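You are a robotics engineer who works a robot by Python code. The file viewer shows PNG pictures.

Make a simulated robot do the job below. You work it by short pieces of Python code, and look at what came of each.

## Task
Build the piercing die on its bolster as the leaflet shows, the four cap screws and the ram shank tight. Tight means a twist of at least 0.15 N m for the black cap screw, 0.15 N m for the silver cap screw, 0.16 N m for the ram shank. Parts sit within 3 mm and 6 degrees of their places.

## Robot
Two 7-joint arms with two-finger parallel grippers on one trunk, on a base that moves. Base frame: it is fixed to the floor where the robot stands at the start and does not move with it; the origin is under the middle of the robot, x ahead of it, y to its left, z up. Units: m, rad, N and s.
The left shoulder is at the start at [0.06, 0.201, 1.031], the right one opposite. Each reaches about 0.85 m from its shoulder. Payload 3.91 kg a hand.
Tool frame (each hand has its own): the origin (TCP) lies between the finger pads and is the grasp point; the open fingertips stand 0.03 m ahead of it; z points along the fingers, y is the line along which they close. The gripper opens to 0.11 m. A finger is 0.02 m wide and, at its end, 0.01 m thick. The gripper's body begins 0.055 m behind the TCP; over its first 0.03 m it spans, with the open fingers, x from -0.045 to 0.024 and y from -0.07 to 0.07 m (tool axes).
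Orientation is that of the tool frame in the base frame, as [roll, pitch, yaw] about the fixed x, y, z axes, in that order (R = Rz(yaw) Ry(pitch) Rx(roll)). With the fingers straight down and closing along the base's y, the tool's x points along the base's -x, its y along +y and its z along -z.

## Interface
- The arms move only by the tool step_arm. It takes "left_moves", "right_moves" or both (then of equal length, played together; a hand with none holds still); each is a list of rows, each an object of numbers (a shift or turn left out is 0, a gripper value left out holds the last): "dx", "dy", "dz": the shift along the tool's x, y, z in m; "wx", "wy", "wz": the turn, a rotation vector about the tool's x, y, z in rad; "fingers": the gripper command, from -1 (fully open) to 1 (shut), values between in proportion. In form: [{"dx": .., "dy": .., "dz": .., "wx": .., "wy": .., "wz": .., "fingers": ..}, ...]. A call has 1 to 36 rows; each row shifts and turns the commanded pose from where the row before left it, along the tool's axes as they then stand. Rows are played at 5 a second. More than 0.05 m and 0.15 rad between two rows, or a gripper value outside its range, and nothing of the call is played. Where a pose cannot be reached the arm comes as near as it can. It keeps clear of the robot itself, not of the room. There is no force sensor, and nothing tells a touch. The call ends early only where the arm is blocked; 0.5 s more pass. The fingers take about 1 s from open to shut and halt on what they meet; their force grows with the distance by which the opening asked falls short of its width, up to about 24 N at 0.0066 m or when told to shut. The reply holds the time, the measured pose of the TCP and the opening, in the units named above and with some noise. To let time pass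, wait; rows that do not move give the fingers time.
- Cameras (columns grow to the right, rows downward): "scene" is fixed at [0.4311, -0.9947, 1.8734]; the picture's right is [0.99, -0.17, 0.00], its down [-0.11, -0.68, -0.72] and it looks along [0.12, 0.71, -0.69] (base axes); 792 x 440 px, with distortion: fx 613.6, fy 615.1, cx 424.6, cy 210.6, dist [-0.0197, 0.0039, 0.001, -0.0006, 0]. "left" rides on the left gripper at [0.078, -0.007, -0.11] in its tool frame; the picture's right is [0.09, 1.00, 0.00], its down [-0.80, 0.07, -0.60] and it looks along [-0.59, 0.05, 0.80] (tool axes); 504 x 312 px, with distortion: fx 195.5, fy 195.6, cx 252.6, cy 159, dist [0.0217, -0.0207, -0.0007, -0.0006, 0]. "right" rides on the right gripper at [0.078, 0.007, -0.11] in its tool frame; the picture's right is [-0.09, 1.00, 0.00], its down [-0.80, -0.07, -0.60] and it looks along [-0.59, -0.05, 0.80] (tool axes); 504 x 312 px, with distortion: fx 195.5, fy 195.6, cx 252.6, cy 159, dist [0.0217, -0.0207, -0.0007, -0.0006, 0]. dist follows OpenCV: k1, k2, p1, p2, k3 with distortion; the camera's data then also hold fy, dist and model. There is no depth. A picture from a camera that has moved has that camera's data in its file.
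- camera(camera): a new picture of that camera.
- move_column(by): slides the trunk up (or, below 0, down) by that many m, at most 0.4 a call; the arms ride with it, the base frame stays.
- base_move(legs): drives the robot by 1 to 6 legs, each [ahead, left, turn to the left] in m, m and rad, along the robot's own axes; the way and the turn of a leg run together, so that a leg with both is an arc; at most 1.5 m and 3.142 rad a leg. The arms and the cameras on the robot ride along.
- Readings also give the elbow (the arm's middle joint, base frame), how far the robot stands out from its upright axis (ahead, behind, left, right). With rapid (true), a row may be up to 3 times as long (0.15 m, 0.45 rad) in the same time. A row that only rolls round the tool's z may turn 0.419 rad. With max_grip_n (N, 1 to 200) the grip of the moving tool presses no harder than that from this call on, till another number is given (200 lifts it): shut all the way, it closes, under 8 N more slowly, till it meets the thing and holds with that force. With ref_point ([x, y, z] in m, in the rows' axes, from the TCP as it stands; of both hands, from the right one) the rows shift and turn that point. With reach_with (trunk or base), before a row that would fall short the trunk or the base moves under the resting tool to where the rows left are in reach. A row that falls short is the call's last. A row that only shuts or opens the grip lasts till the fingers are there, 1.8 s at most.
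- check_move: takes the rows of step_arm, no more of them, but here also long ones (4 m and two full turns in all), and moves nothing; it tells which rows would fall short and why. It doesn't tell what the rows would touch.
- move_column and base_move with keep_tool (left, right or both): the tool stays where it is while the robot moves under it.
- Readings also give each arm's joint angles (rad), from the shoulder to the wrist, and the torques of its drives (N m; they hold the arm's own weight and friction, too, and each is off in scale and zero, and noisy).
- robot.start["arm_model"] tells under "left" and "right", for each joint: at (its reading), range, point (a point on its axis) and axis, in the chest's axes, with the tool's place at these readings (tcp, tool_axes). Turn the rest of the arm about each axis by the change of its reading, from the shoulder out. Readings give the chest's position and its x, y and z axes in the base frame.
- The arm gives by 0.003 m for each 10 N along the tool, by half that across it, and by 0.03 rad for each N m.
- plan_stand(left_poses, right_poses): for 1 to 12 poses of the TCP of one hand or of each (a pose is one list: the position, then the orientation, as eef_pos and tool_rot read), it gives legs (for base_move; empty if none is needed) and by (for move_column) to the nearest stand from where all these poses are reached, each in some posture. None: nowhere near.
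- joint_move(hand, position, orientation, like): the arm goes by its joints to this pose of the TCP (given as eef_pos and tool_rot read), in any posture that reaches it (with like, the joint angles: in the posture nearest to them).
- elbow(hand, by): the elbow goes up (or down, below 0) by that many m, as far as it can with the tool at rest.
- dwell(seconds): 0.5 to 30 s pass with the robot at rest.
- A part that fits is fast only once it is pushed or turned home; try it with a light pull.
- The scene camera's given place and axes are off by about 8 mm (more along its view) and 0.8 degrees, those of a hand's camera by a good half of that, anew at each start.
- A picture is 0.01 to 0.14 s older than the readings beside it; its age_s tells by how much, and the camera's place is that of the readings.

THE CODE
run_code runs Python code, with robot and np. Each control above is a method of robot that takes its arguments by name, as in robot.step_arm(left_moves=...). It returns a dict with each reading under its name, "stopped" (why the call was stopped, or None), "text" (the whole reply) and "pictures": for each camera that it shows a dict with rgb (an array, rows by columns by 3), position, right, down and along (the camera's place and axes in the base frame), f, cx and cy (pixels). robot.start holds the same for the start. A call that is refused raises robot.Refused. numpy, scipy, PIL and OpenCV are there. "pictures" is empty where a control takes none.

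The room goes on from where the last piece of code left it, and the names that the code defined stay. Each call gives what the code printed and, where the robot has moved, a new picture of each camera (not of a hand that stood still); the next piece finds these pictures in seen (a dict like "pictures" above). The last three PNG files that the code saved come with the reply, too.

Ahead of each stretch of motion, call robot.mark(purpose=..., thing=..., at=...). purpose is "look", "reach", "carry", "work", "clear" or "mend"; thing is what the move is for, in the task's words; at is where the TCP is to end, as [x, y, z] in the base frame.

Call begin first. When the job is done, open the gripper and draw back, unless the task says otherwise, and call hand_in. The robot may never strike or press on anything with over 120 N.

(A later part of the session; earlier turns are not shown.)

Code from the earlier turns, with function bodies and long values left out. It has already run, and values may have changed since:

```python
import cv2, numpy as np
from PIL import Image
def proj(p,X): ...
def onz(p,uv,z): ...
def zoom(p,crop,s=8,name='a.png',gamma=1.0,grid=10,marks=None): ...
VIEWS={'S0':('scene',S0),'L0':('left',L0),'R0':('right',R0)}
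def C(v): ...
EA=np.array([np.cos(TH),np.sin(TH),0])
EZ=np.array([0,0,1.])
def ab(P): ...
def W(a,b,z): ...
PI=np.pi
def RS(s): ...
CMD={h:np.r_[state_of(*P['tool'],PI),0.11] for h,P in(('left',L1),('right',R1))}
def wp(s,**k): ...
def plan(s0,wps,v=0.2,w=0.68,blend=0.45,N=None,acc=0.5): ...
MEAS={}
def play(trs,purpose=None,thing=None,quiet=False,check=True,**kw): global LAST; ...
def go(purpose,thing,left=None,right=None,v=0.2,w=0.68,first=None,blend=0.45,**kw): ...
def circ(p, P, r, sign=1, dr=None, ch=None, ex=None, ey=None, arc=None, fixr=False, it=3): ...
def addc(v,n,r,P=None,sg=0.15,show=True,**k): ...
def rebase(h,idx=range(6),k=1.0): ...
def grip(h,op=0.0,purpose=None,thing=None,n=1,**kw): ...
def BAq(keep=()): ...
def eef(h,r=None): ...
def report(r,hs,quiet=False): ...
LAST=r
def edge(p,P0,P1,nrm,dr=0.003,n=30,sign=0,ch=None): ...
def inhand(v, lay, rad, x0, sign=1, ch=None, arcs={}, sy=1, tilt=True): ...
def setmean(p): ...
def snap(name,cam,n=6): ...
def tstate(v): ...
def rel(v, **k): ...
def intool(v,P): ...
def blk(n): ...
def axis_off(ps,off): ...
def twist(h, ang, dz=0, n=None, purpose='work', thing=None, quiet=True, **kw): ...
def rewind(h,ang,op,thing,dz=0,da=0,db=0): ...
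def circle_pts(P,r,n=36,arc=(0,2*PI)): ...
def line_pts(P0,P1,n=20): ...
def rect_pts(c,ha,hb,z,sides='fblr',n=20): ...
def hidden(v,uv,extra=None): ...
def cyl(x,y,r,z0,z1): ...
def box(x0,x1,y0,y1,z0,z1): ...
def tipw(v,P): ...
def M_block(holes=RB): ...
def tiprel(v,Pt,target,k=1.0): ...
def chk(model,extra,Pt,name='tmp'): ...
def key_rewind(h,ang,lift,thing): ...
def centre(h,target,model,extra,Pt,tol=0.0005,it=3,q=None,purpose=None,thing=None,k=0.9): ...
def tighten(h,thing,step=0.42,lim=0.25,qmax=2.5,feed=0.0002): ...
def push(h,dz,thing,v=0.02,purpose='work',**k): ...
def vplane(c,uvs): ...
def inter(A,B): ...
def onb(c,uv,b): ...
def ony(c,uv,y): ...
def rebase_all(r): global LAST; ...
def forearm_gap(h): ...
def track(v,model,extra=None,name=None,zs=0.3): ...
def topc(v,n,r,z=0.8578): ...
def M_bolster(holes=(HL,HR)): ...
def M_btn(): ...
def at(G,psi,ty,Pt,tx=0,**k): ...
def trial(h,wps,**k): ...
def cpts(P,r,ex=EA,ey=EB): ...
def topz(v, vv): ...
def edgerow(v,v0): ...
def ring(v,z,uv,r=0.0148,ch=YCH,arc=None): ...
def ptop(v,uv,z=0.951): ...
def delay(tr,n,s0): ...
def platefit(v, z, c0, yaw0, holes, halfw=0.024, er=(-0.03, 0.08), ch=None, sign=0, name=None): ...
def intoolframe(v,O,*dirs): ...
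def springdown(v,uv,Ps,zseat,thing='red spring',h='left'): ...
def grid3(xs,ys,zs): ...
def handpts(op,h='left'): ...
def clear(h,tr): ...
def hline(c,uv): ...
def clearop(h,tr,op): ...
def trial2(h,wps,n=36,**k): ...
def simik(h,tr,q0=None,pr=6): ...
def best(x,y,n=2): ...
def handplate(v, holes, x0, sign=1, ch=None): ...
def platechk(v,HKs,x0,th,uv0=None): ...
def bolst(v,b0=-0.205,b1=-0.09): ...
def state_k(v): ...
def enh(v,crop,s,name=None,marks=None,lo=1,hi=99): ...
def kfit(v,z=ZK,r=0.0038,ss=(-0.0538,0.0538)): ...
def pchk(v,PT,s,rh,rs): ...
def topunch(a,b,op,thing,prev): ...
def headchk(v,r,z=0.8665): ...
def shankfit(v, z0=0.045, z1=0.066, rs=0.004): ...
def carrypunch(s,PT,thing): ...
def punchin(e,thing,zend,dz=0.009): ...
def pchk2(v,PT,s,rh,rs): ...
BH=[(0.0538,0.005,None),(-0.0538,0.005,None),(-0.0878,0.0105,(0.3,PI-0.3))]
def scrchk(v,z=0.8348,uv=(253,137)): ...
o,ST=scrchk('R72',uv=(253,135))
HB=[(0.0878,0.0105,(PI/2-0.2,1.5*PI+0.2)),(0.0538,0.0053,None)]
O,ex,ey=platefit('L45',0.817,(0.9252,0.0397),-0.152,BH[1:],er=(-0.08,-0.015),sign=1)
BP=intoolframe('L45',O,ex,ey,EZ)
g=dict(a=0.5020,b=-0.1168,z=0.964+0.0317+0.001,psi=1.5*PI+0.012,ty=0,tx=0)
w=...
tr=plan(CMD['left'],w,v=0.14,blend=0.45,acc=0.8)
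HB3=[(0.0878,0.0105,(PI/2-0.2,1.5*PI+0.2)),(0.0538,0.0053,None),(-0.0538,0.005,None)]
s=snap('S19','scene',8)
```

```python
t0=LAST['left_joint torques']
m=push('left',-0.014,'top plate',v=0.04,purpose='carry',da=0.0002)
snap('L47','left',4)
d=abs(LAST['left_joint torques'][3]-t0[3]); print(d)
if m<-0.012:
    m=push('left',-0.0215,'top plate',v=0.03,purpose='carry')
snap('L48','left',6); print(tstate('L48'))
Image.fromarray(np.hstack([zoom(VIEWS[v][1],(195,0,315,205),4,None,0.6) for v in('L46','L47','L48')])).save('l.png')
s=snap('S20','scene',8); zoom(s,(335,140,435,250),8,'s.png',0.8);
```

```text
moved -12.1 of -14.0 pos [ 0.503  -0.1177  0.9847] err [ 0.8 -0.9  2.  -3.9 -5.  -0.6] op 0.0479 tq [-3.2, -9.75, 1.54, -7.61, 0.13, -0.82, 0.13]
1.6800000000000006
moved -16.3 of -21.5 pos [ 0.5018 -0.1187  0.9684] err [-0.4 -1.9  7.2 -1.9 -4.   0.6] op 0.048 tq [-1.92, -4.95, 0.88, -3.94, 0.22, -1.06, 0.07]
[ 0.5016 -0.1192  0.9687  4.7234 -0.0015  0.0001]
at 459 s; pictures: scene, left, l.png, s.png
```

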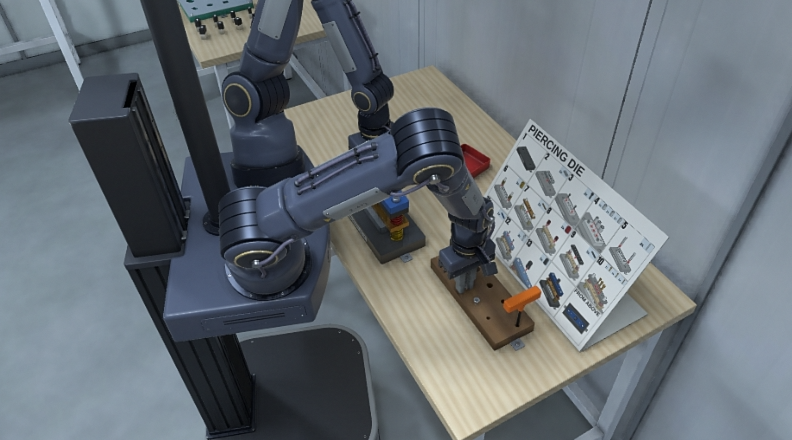

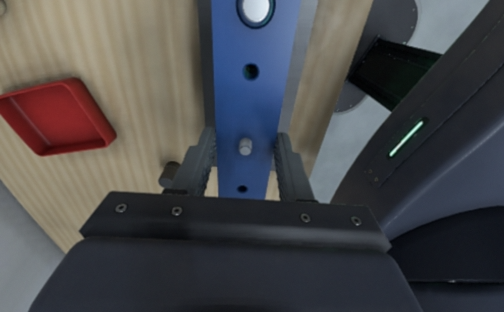

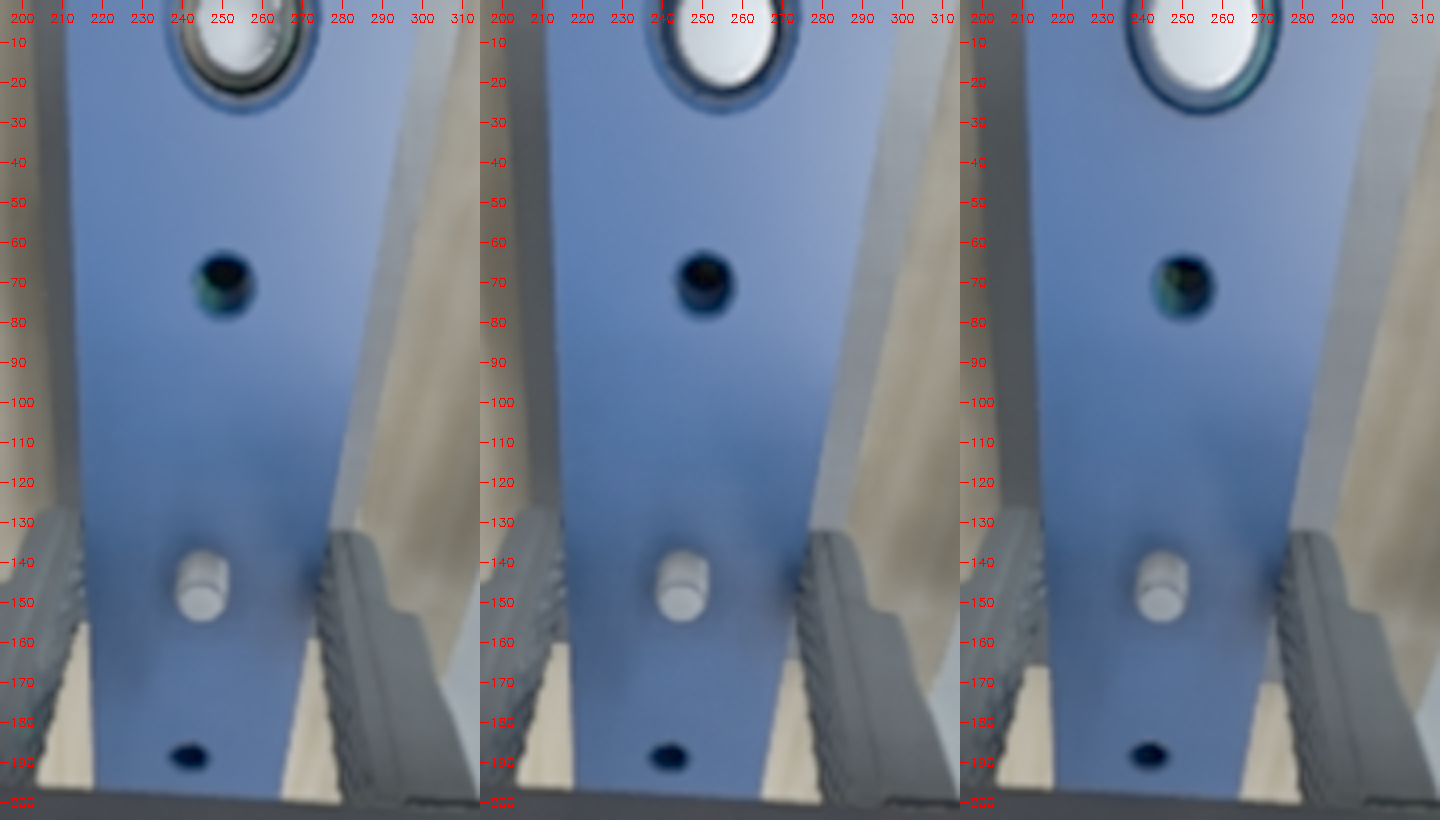

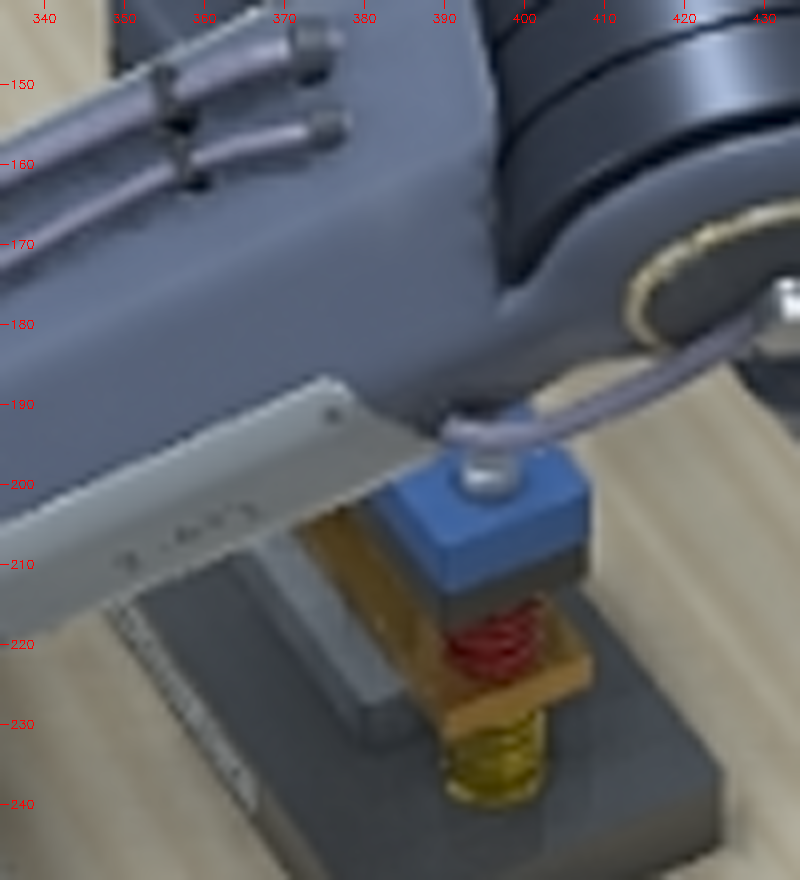

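```python
ZT=0.946
robot.mark(purpose='clear',thing='top plate',at=W(0.6,0.2,1.0).round(3).tolist())
play({'left':np.array([wp(CMD['left'],dz=0.003,op=0.062),wp(CMD['left'],dz=0.006,op=0.066),wp(CMD['left'],dz=0.007,op=0.066)])},quiet=True)
trL=plan(CMD['left'],[dict(z=1.025),dict(a=0.56,b=0.05,z=1.025),dict(a=0.60,b=0.21,z=0.99,op=0.045)],v=0.2,blend=0.35)
t1=plan(CMD['right'],[dict(dz=0.033)],v=0.06,acc=0.3)
g=dict(a=0.5012,b=-0.1725,z=ZT+0.057+0.004,psi=7.0)
t2=plan(t1[-1],[dict(z=0.98,psi=5.1,b=-0.39),dict(a=0.53,b=-0.27,z=1.035,psi=6.2),g|dict(z=1.03),g],v=0.2,blend=0.35)
trR=np.vstack([t1[:-1],t2]); clearop('right',trR,0.013); print(len(trL),len(trR))
play({'right':trR,'left':trL},'carry','silver cap screw')
p=snap('R73','right',12); print(tstate('R73')); enh('R73',(190,20,320,185),6,'r.png');
```

```text
min gaps mm leaflet,wall,table,pillars [111. 385.  31.  21.] at rows [ 0 13  0 24] of 25
13 25
right at [ 0.5015 -0.1719  1.0088  7.0015] err [0.3 0.6 1.8 1.5 5.  4.6] cam-eef [ 1.1 -1.8  1.  -2.8  0.3 -0.2] op 0.0123 
    q [-0.24, 0.91, 0.77, 1.91, -0.95, 1.08, -2.62] tq [-3.3, -18.3, 3.15, -3.07, -0.17, -0.11, 0.11]
left at [0.6014 0.2074 0.9883 4.7245] err [ 1.4 -2.6 -1.7  0.1 -4.  -1.6] cam-eef [ 0.  -1.7  2.   0.2  2.1  0. ] op 0.0459 
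    q [0.23, 0.25, -0.61, 2.03, -0.16, 0.65, 1.22] tq [-2.25, -9.65, 0.87, -6.01, 0.1, 0.01, -0.09]
[ 0.5021 -0.1728  1.0093  7.0001  0.0051  0.0045]
at 465 s; pictures: scene, right, left, r.png
```

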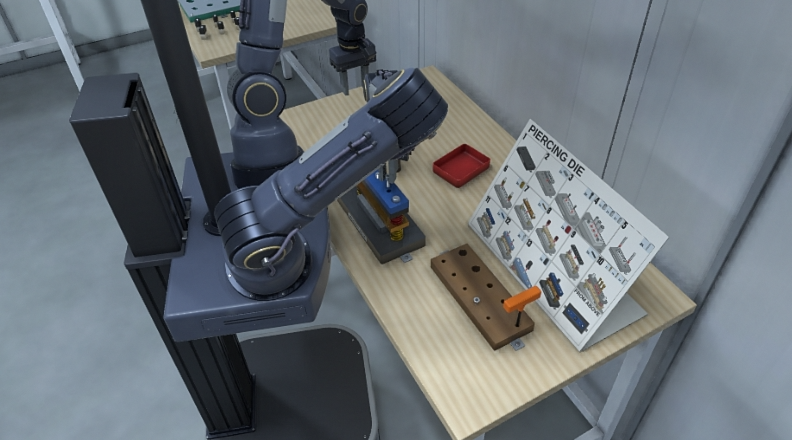

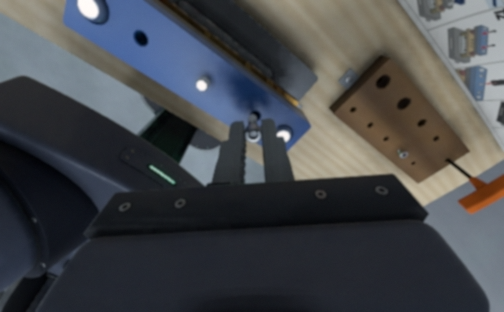

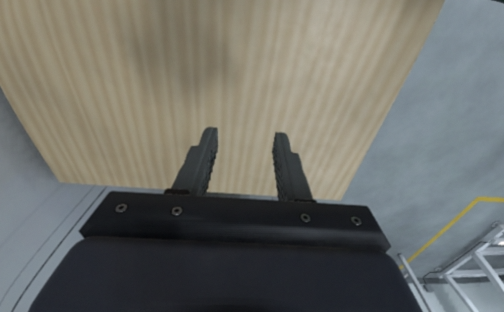

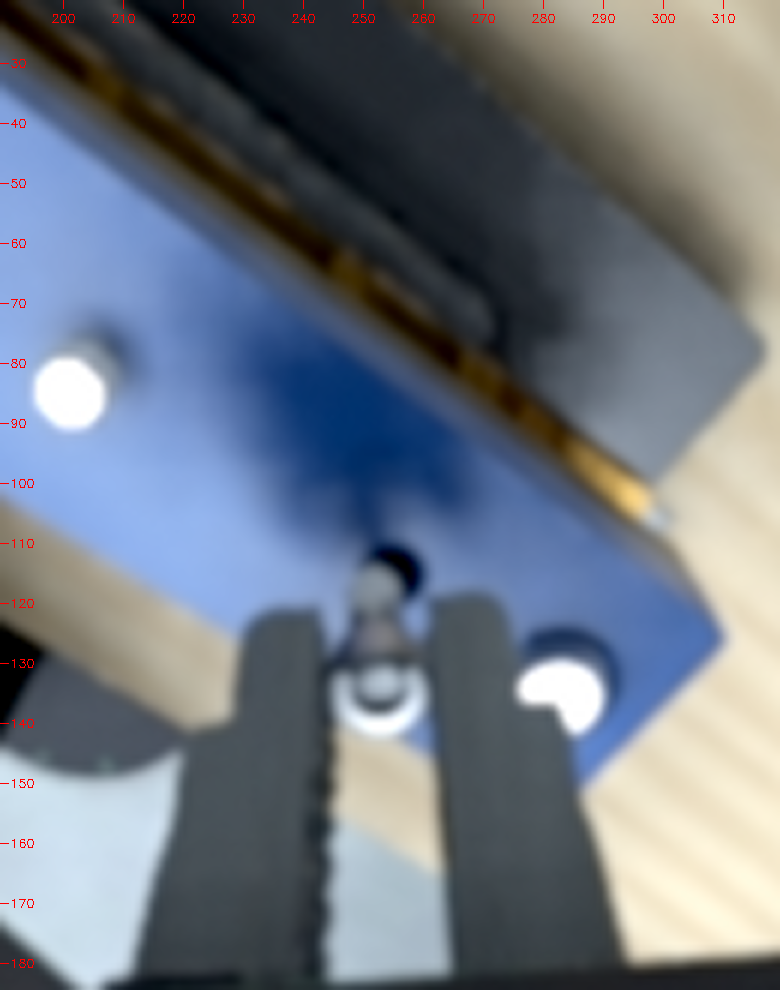

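```python
c=C('R73')
QL,r,e=circ(c,W(0.5005,-0.066,ZT),0.0052,1,dr=0.0025); print('left hole',ab(QL),r,e)
QR,r,e=circ(c,onz(c,np.array([254.5,115.]),ZT),0.0052,1,dr=0.002,arc=(-1.5,1.6),fixr=True); print('right hole',ab(QR),r,e)
for a0 in(0.477,0.525): print('edge',a0,edge(c,W(a0,-0.15,ZT),W(a0,-0.03,ZT),EA,dr=0.003,sign=1 if a0<0.5 else -1,ch=[-1,0,1])*1e3)
PS=np.array([0,-0.0003,0.057]); t=tipw('R73',PS); print(ab(t))
a=enh('R73',(238,102,270,146),20); b=enh('R73',(238,102,270,146),20,marks=[proj(c,cpts(QR,0.0052)),proj(c,cpts(t,0.0035)),proj(c,cpts(tipw('R73',[0,0,0.0216]),0.0065))])
Image.fromarray(np.hstack([a,b])).save('r.png')
snap('Stmp','scene',12); enh('Stmp',(365,160,410,215),16,'s.png',marks=[proj(C('Stmp'),t)]);
```

```text
left hole [ 0.501 -0.068  0.946] 0.004969438925947264 0.00012376354713874679
right hole [ 0.5015 -0.1751  0.946 ] 0.0052 0.0001831590757886533
edge 0.477 [ 0.6543 -0.2847]
edge 0.525 [0.656  0.1308]
[ 0.502  -0.1722  0.9523]
at 465 s; pictures: r.png, s.png
```

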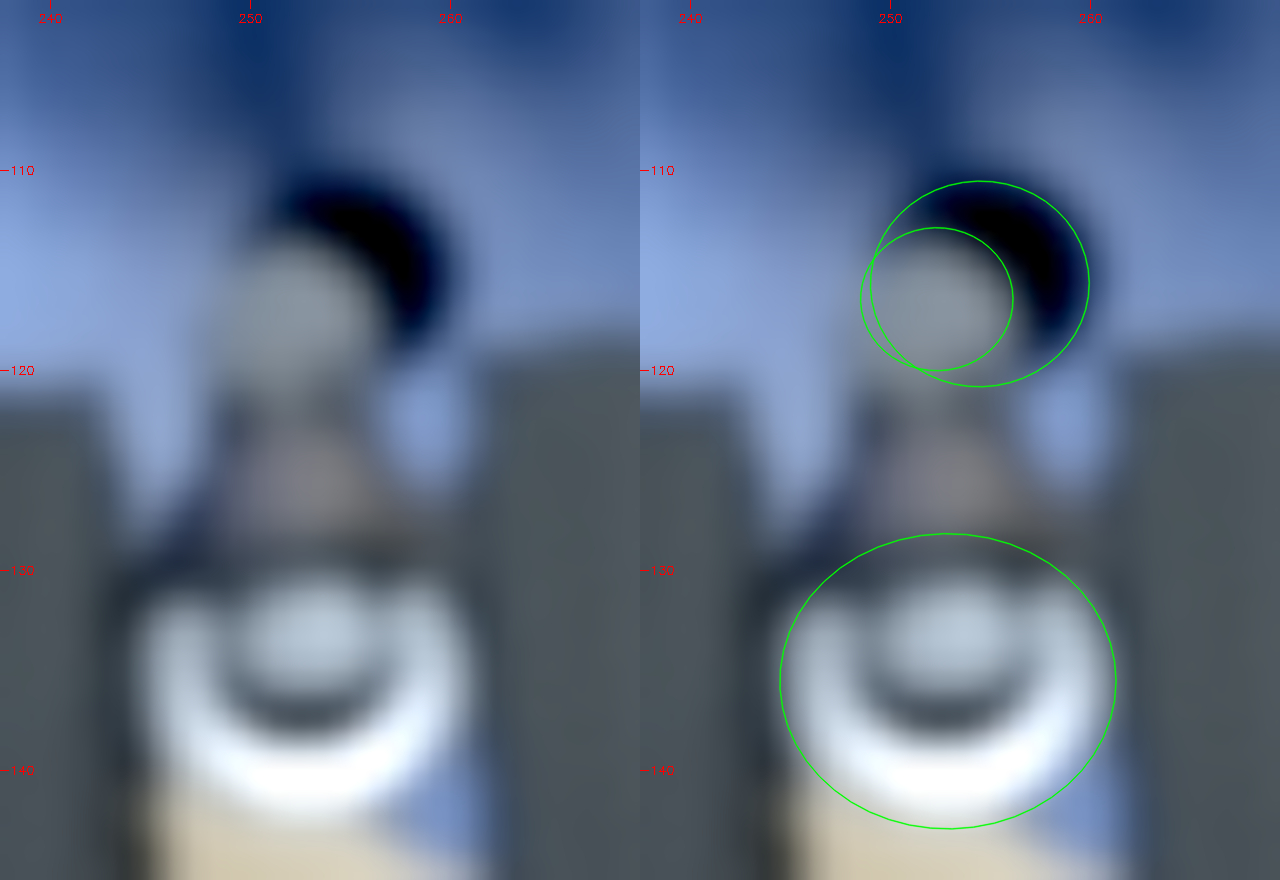

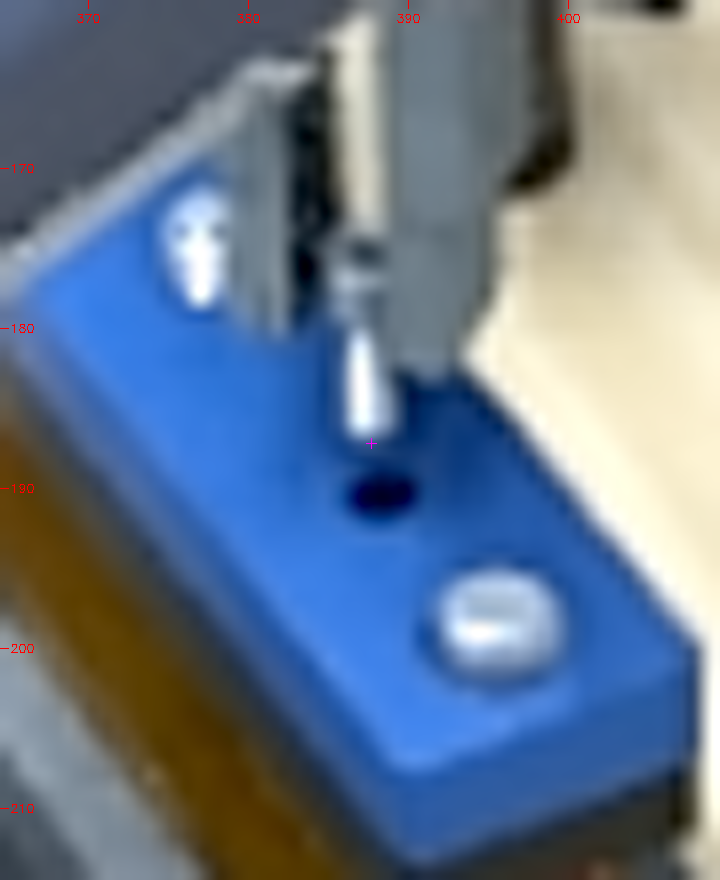

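```python
PS=np.array([0,-0.0001,0.055])
def schk(v,hole0,other=None,PS_=None,arc=(-1.5,1.6)):
    snap(v,'right',12); c=C(v); t=tipw(v,PS if PS_ is None else PS_); s=tstate(v); a0=s[3]%(2*PI)
    QR,r,e=circ(c,W(*hole0,ZT),0.0051,1,dr=0.0015,arc=(a0-1.5,a0+1.5),fixr=True); print('hole',ab(QR),e)
    H_=ab(QR)
    if other is not None:
        QL,r,e=circ(c,W(hole0[0]+other[0],hole0[1]+other[1],ZT),0.0051,1,dr=0.002); print('other ->',ab(QL)-np.r_[other,0],r,e); H_=(H_+ab(QL)-np.r_[other,0])/2
    e=H_-ab(t); print('tip',ab(t),'to hole',e*1e3)
    a=enh(v,(238,102,270,146),20); b=enh(v,(238,102,270,146),20,marks=[proj(c,cpts(W(*H_),0.0051)),proj(c,cpts(t,0.004))])
    Image.fromarray(np.hstack([a,b])).save('r.png'); return e
go('carry','silver cap screw',right=[dict(da=-0.0004,db=-0.0024,dz=-0.006)],v=0.03)
e=schk('R74',(0.5015,-0.1751),(-0.0005,0.1074))
```

```text
right at [ 0.5016 -0.1768  1.0022  7.0005] err [ 0.8 -1.9  1.2  0.5  7.   4.6] cam-eef [-0.8  0.2  1.9 -2.7  0.1  1.3] op 0.0123 
    q [-0.23, 0.91, 0.76, 1.92, -0.96, 1.06, -2.61] tq [-2.81, -18.74, 3.21, -2.5, -0.18, -0.17, 0.1]
hole [ 0.5021 -0.1755  0.946 ] 0.0001743337532681968
other -> [ 0.5021 -0.1757  0.946 ] 0.004912214634542766 7.504270667097512e-05
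tip [ 0.5012 -0.1762  0.9481] to hole [ 0.9226  0.6331 -2.1479]
at 466 s; pictures: scene, right, r.png
```

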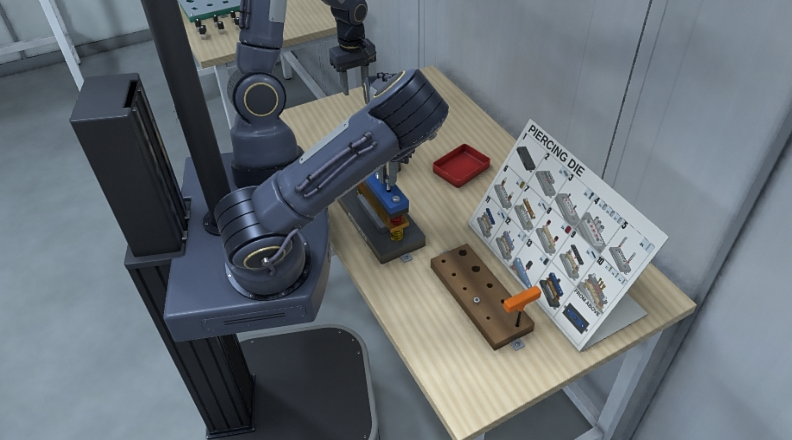

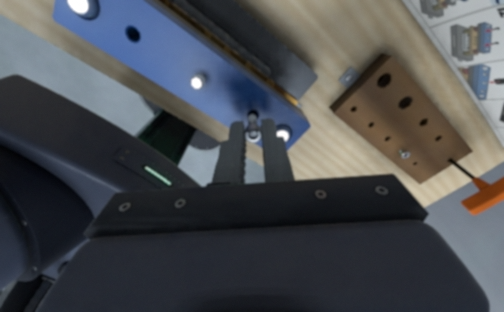

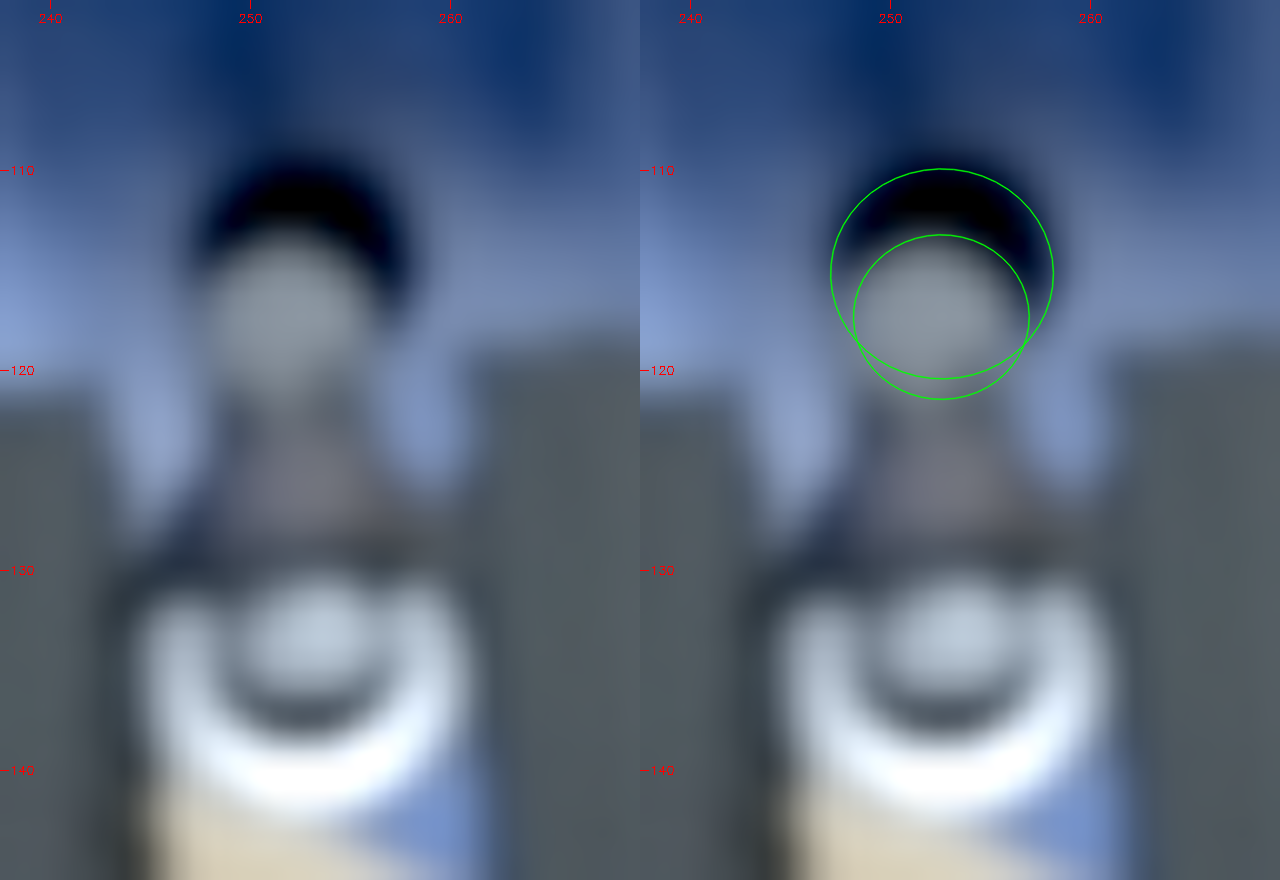

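```python
m=push('right',-0.008,'silver cap screw',v=0.025,purpose='carry',da=0.0005,db=0.0004)
if m<-0.006:
    m=push('right',0.9805-MEAS['right'][2]-0.0015,'silver cap screw',v=0.03,purpose='carry')
snap('R75','right',8); print(tstate('R75')); enh('R75',(225,95,285,155),14,'r.png');
```

```text
moved -8.3 of -8.0 pos [ 0.5017 -0.1745  0.9939] err [ 0.4 -0.   0.9  0.5  7.   4.6] op 0.0123 tq [-3.38, -17.87, 3.08, -2.32, -0.21, -0.16, 0.11]
moved -14.5 of -14.9 pos [ 0.5018 -0.1763  0.9794] err [ 0.5 -1.8  1.3 -2.5 -2.   2.6] op 0.0123 tq [-2.93, -19.22, 2.87, -3.42, -0.5, -0.01, 0.09]
[ 0.5022 -0.1759  0.9795  6.9976 -0.0003  0.0022]
at 469 s; pictures: scene, right, r.png
```

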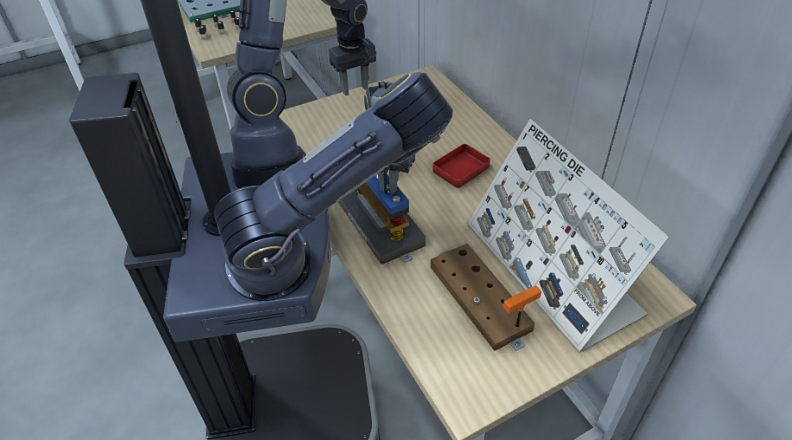

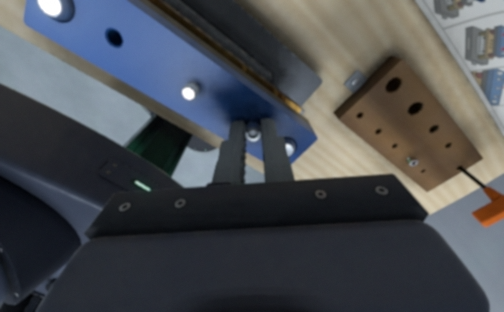

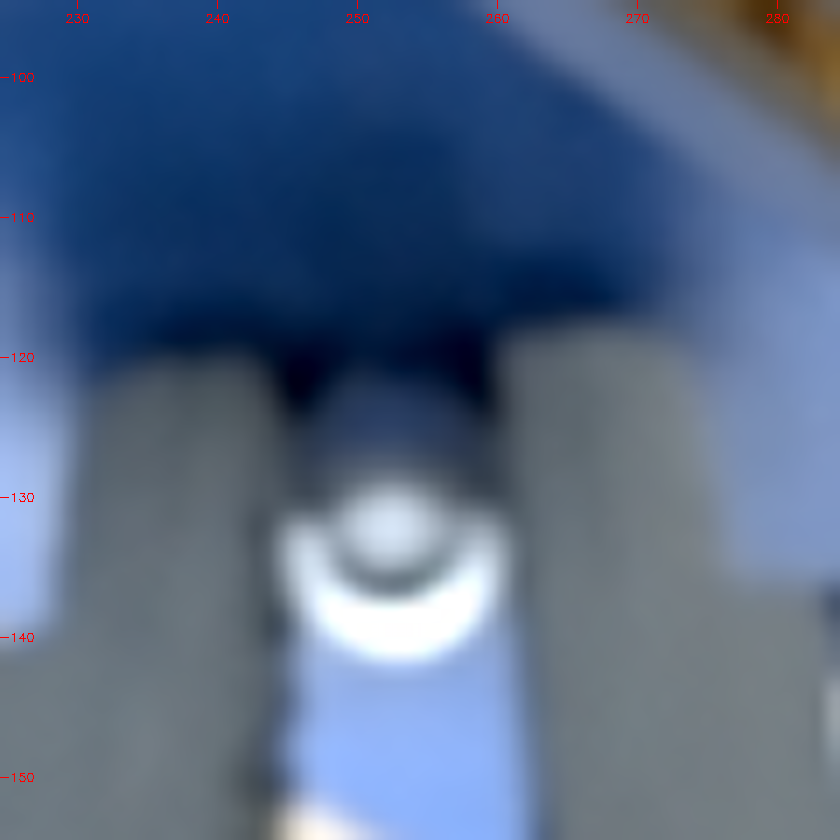

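```python
m=push('right',-0.002,'silver cap screw',v=0.02)
if m>-0.0018 or True:
    r=twist('right',3.2,thing='silver cap screw')
    snap('R76','right',8); print(tstate('R76')); enh('R76',(225,95,285,155),14,'r.png');
```

```text
moved 0.0 of -2.0 pos [ 0.5019 -0.1763  0.9794] err [ 0.6 -1.8  3.3 -2.5 -2.   2.6] op 0.0123 tq [-2.68, -16.58, 1.91, -3.09, -0.71, -0.14, 0.08]
psi 3.80 pos [ 0.5036 -0.1733  0.9789] err [ 2.3  1.2  2.8 -0.5 -7.   0.6] op 0.0118 q7 0.159 tq [-1.85, -15.67, -1.13, -1.04, -0.28, 1.03, 0.08]
[ 0.5036 -0.174   0.9797  3.7998 -0.0058  0.0003]
at 471 s; pictures: scene, right, r.png
```

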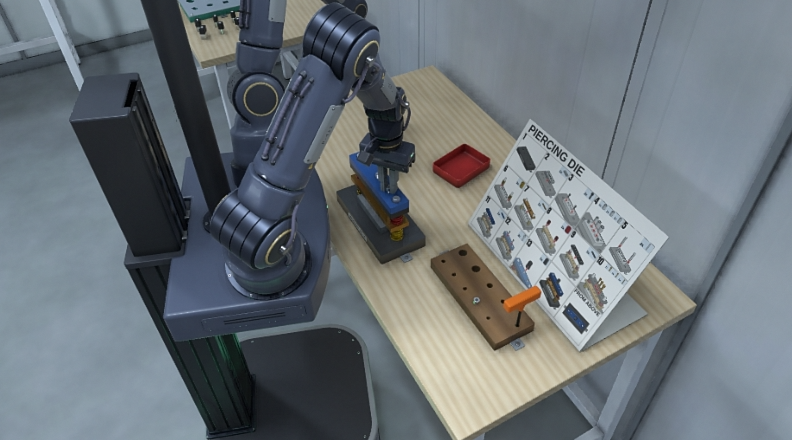

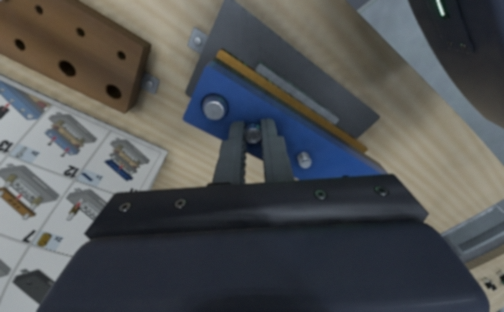

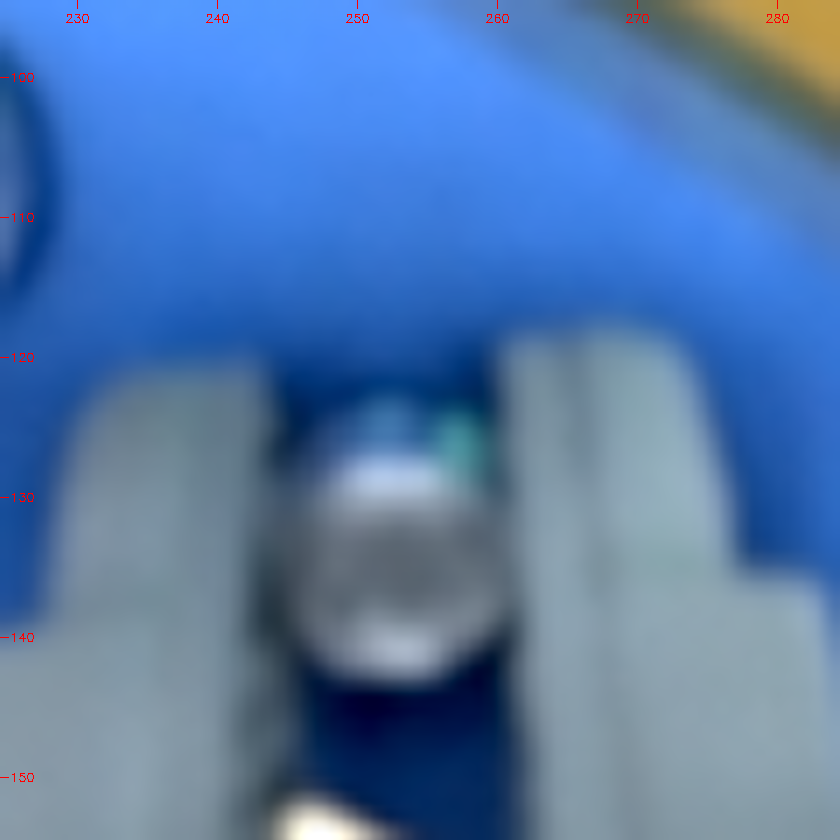

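```python
CMD0=CMD['right'].copy()
r=twist('right',3.2,thing='silver cap screw')
snap('R77','right',8); print(tstate('R77'))
rewind('right',6.4,0.021,'silver cap screw',dz=0.0022,da=0.0004)
o,ST=scrchk('R78',z=0.9565,uv=(253,134))
c=C('R78'); QL,r,e=circ(c,W(0.5012,-0.068,ZT),0.0051,1,dr=0.0025); print('left hole',ab(QL),r,e)
```

```text
psi 0.60 pos [ 0.5009 -0.1761  0.9762] err [-0.4 -1.6  0.1  0.3  4.   2.6] op 0.0118 q7 2.532 tq [-1.33, -16.18, -4.21, -2.86, -0.52, -0.02, 0.12]
[ 0.5012 -0.1752  0.9767  0.5991  0.0052  0.0023]
right at [ 0.5006 -0.1756  0.9798  7.0055] err [-1.1 -1.1  1.5  5.5  4.   5.6] cam-eef [ 1.   0.1  0.5 -0.   2.4 -0.5] op 0.0209 
    q [-0.24, 0.96, 0.72, 1.93, -1.01, 1.02, -2.59] tq [-2.86, -18.91, 3.37, -2.14, -0.1, -0.01, 0.08]
head [ 0.5014 -0.1745  0.9565] r 6.14 e 0.22 hand [ 0.5011 -0.1756  0.9801  7.0055  0.0052  0.0053] off [  0.2956   1.1176 -23.5694] tool [ 0.84 -0.52 23.58]
left hole [ 0.5005 -0.0675  0.946 ] 0.005052731705726568 0.00011649340789153997
at 477 s; pictures: scene, right, r.png
```

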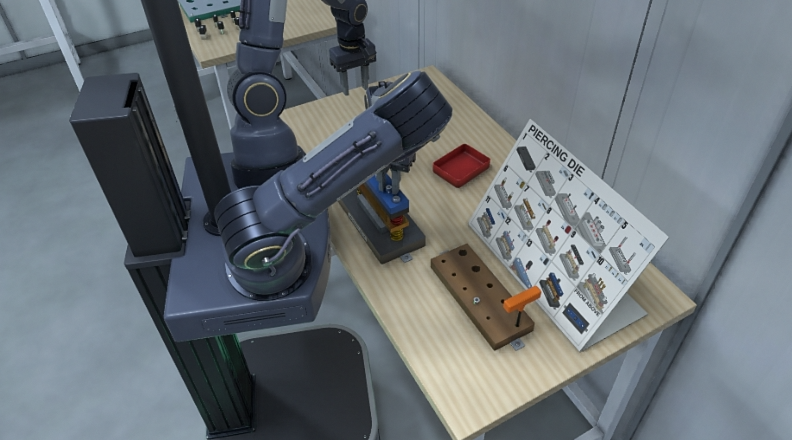

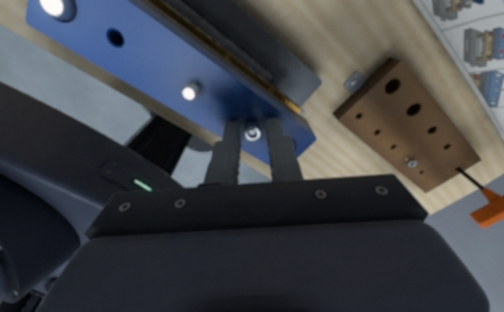

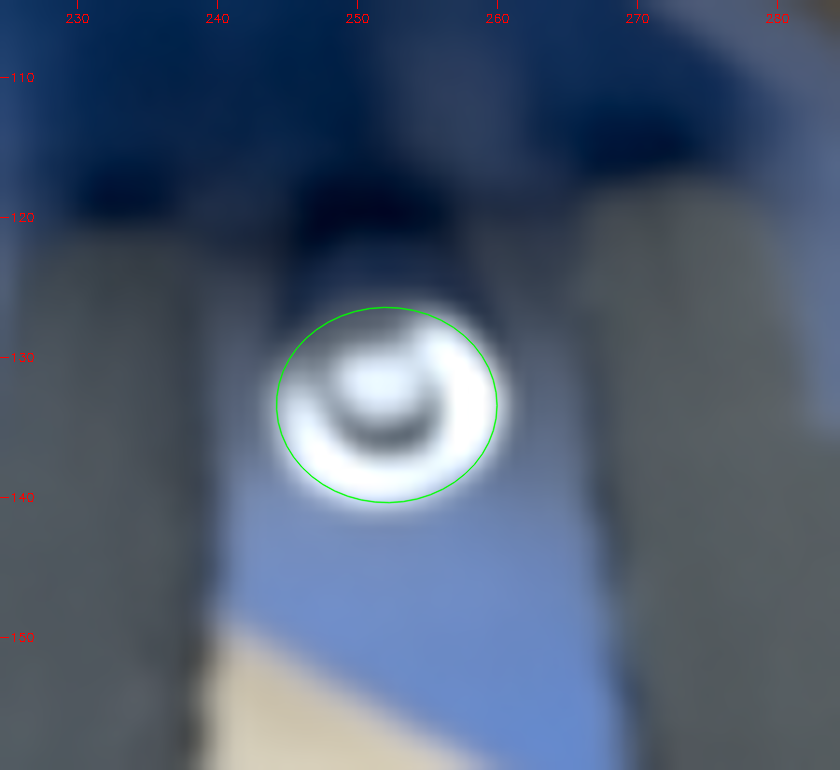

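```python
play({'right':np.array([wp(CMD['right'],da=0.0001,db=0.0005,dz=-0.0008,op=0.0)]*5)},'work','silver cap screw',quiet=True); print(LAST['right_opening'],LAST['right_joint torques'])
for i in range(2):
    r=twist('right',3.2,thing='silver cap screw')
    if abs(r['right_joint torques'][6])>0.2: break
snap('R79','right',8); print(tstate('R79')); enh('R79',(225,95,285,155),14,'r.png');
```

```text
0.0121 [-2.65, -18.3, 2.55, -3.06, -0.59, -0.06, 0.02]
psi 3.79 pos [ 0.5028 -0.1737  0.9787] err [  1.    0.3   1.2  -7.5 -10.   -0.6] op 0.0122 q7 0.176 tq [-1.96, -16.27, -0.76, -2.27, -0.3, 0.85, 0.08]
psi 0.60 pos [ 0.5022 -0.1748  0.977 ] err [ 0.4 -0.8 -0.5 -4.7  0.   3.6] op 0.0122 q7 2.546 tq [-1.74, -17.3, -3.92, -4.16, -0.2, -0.41, 0.11]
[ 0.5022 -0.1747  0.9783  0.5947  0.0016  0.004 ]
at 483 s; pictures: scene, right, r.png
```

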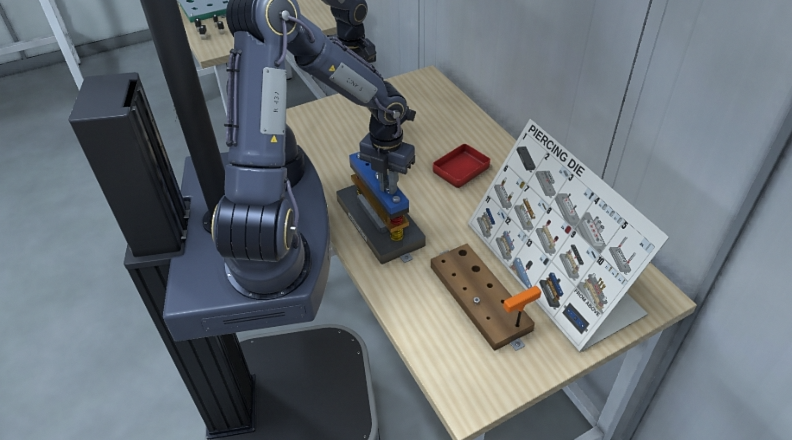

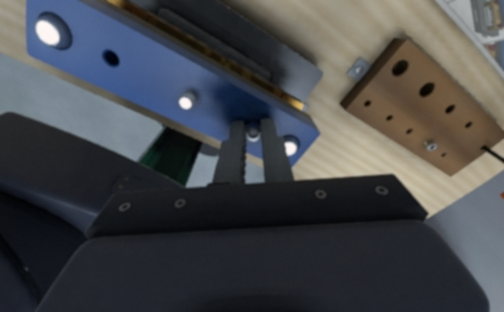

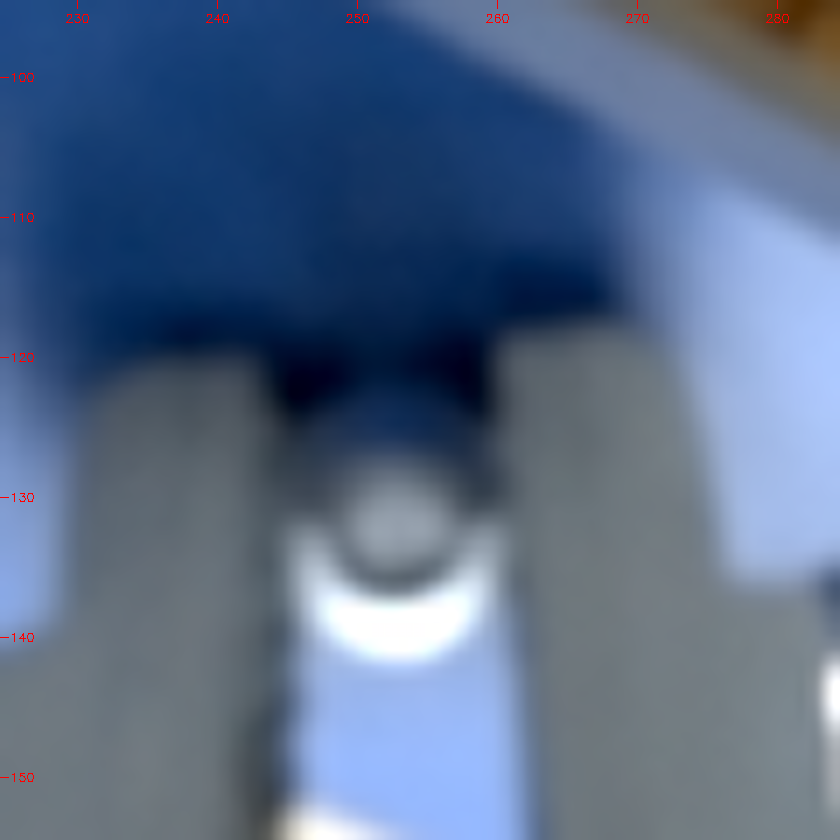

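```python
def stroke(thing,dzr=0.001,dzg=-0.001,ang=6.4,lim=0.19,op=0.021):
    a=7.0-CMD['right'][3]
    s=wp(CMD['right'],op=op,dz=dzr); n=int(np.ceil(a/0.4))
    tr=[s,s]+[wp(s,dpsi=a*(i+1)/n) for i in range(n)]
    e=wp(tr[-1],dz=dzg,op=0.0)
    play({'right':np.array(tr+[wp(tr[-1],dz=dzg),e])},'work',thing,quiet=True); print('regrip',LAST['right_opening'],MEAS['right'][:3])
    if LAST['right_opening']>0.0135 or LAST['right_opening']<0.010: raise RuntimeError('grip')
    for i in range(2):
        r=twist('right',ang/2,thing=thing)
        if abs(r['right_joint torques'][6])>lim: return True
    return False
print(stroke('silver cap screw'))
snap('R80','right',8); print(tstate('R80')); enh('R80',(225,95,285,155),14,'r.png');
```

```text
regrip 0.0123 [ 0.501  -0.1743  0.9793]
psi 3.80 pos [ 0.5019 -0.1746  0.9788] err [ 0.1 -0.6  1.3 -3.5 -7.  -1.6] op 0.0122 q7 0.185 tq [-2.16, -17.85, -0.41, -2.56, -0.22, 0.79, 0.1]
psi 0.60 pos [ 0.5016 -0.175   0.9784] err [-0.2 -1.   0.9 -2.7  3.   3.6] op 0.0121 q7 2.559 tq [-1.74, -17.22, -3.72, -3.97, -0.22, -0.68, 0.1]
False
[ 0.5005 -0.1754  0.9788  0.5959  0.0047  0.0026]
at 492 s; pictures: scene, r.png
```

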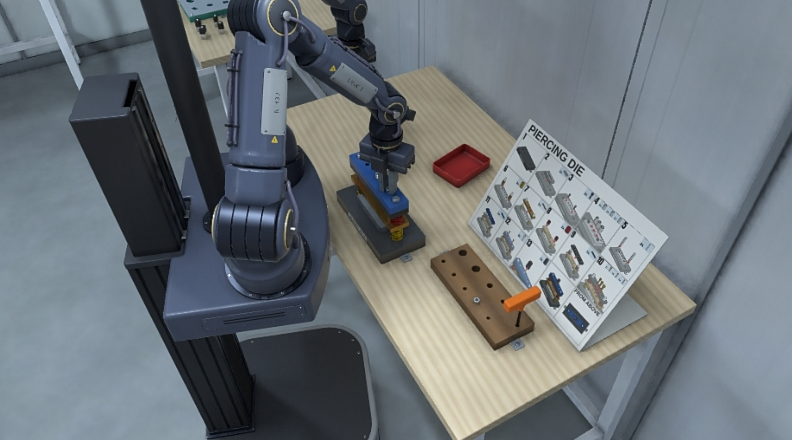

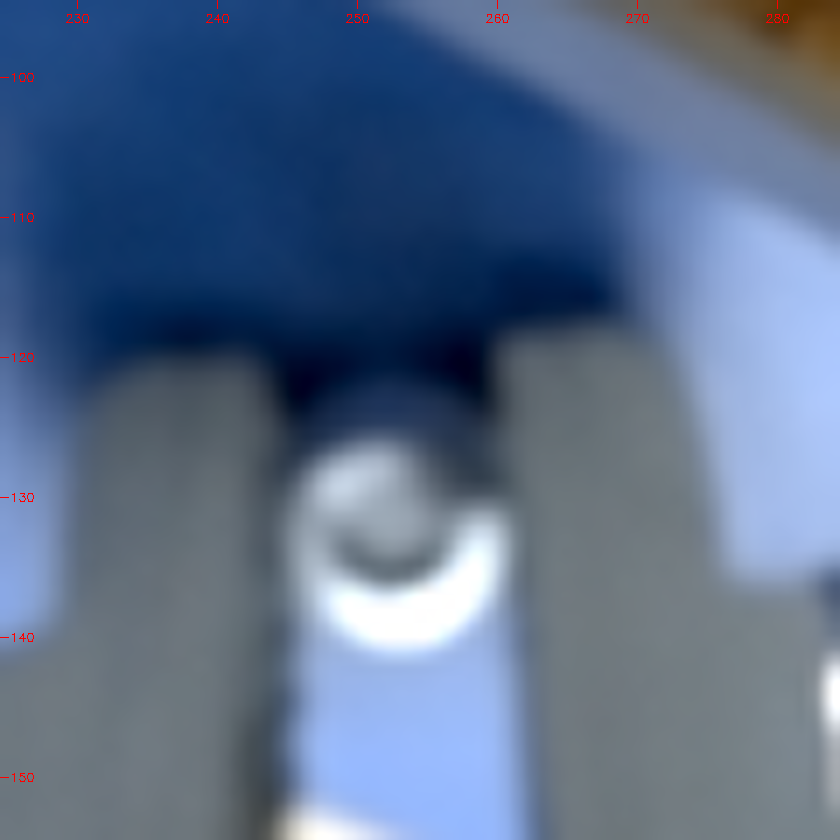

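```python
print(stroke('silver cap screw',dzg=-0.0013))
snap('R81','right',8); print(tstate('R81')); enh('R81',(225,95,285,155),14,'r.png');
```

```text
regrip 0.0122 [ 0.502  -0.1753  0.9785]
psi 3.79 pos [ 0.5028 -0.1738  0.9776] err [ 1.   0.2  0.4 -6.5  1.  -0.6] op 0.0121 q7 0.185 tq [-2.5, -18.93, 0.53, -3.9, -0.27, -0.2, 0.0]
psi 0.60 pos [ 0.5025 -0.1741  0.9771] err [ 0.7 -0.1 -0.1 -3.7 -0.   3.6] op 0.012 q7 2.562 tq [-2.67, -17.89, -2.52, -4.7, 0.41, -0.27, 0.12]
False
[ 0.502  -0.1741  0.978   0.5945  0.0013  0.0036]
at 501 s; pictures: scene, r.png
```

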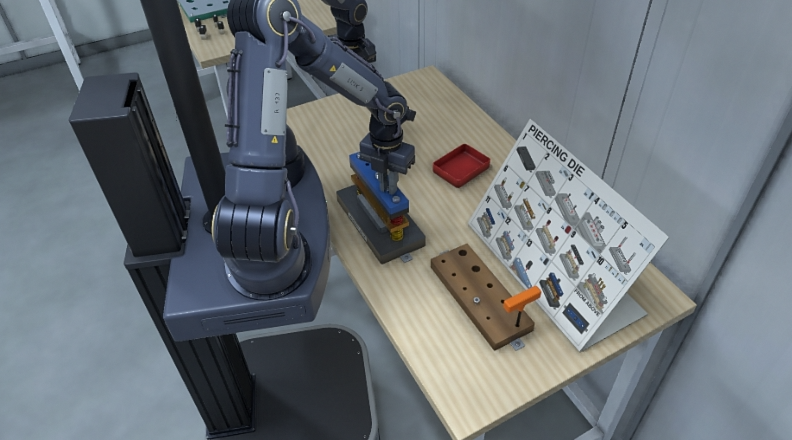

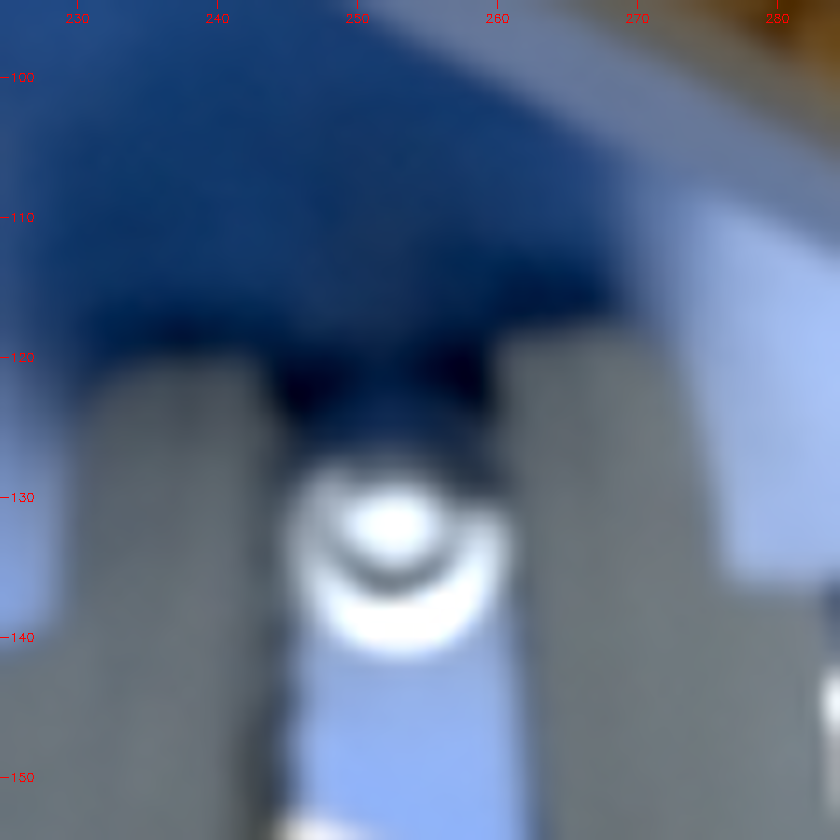

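```python
grip('right',0.022,'clear','silver cap screw',quiet=True)
g=dict(a=0.5578,b=-0.4586,z=0.8565,psi=1.5*PI,ty=0,tx=0)
w=[dict(dz=0.02,psi=0.7),dict(a=0.515,b=-0.26,z=1.02,psi=2.3,op=0.028),dict(a=0.552,b=-0.43,z=0.98,psi=4.3),g|dict(z=0.92),g]
go('reach','silver cap screw',right=w,v=0.2,blend=0.4)
o,ST=scrchk('R82')
```

```text
right at [ 0.5591 -0.4578  0.858   4.7145] err [ 1.3  0.8  1.5  2.1 -2.   2.6] cam-eef [ 1.2 -2.5 -1.  -3.1  4.8 -0.7] op 0.028 
    q [0.05, 0.93, 0.01, 1.77, -0.74, 0.55, -1.29] tq [-4.08, -21.21, 0.92, -1.72, -0.21, -0.13, 0.1]
head [ 0.5599 -0.4586  0.8348] r 6.67 e 0.15 hand [ 0.5597 -0.459   0.8575  4.713   0.0004  0.0022] off [  0.2145   0.355  -22.698 ] tool [-0.36 -0.16 22.7 ]
at 509 s; pictures: scene, right, r.png
```

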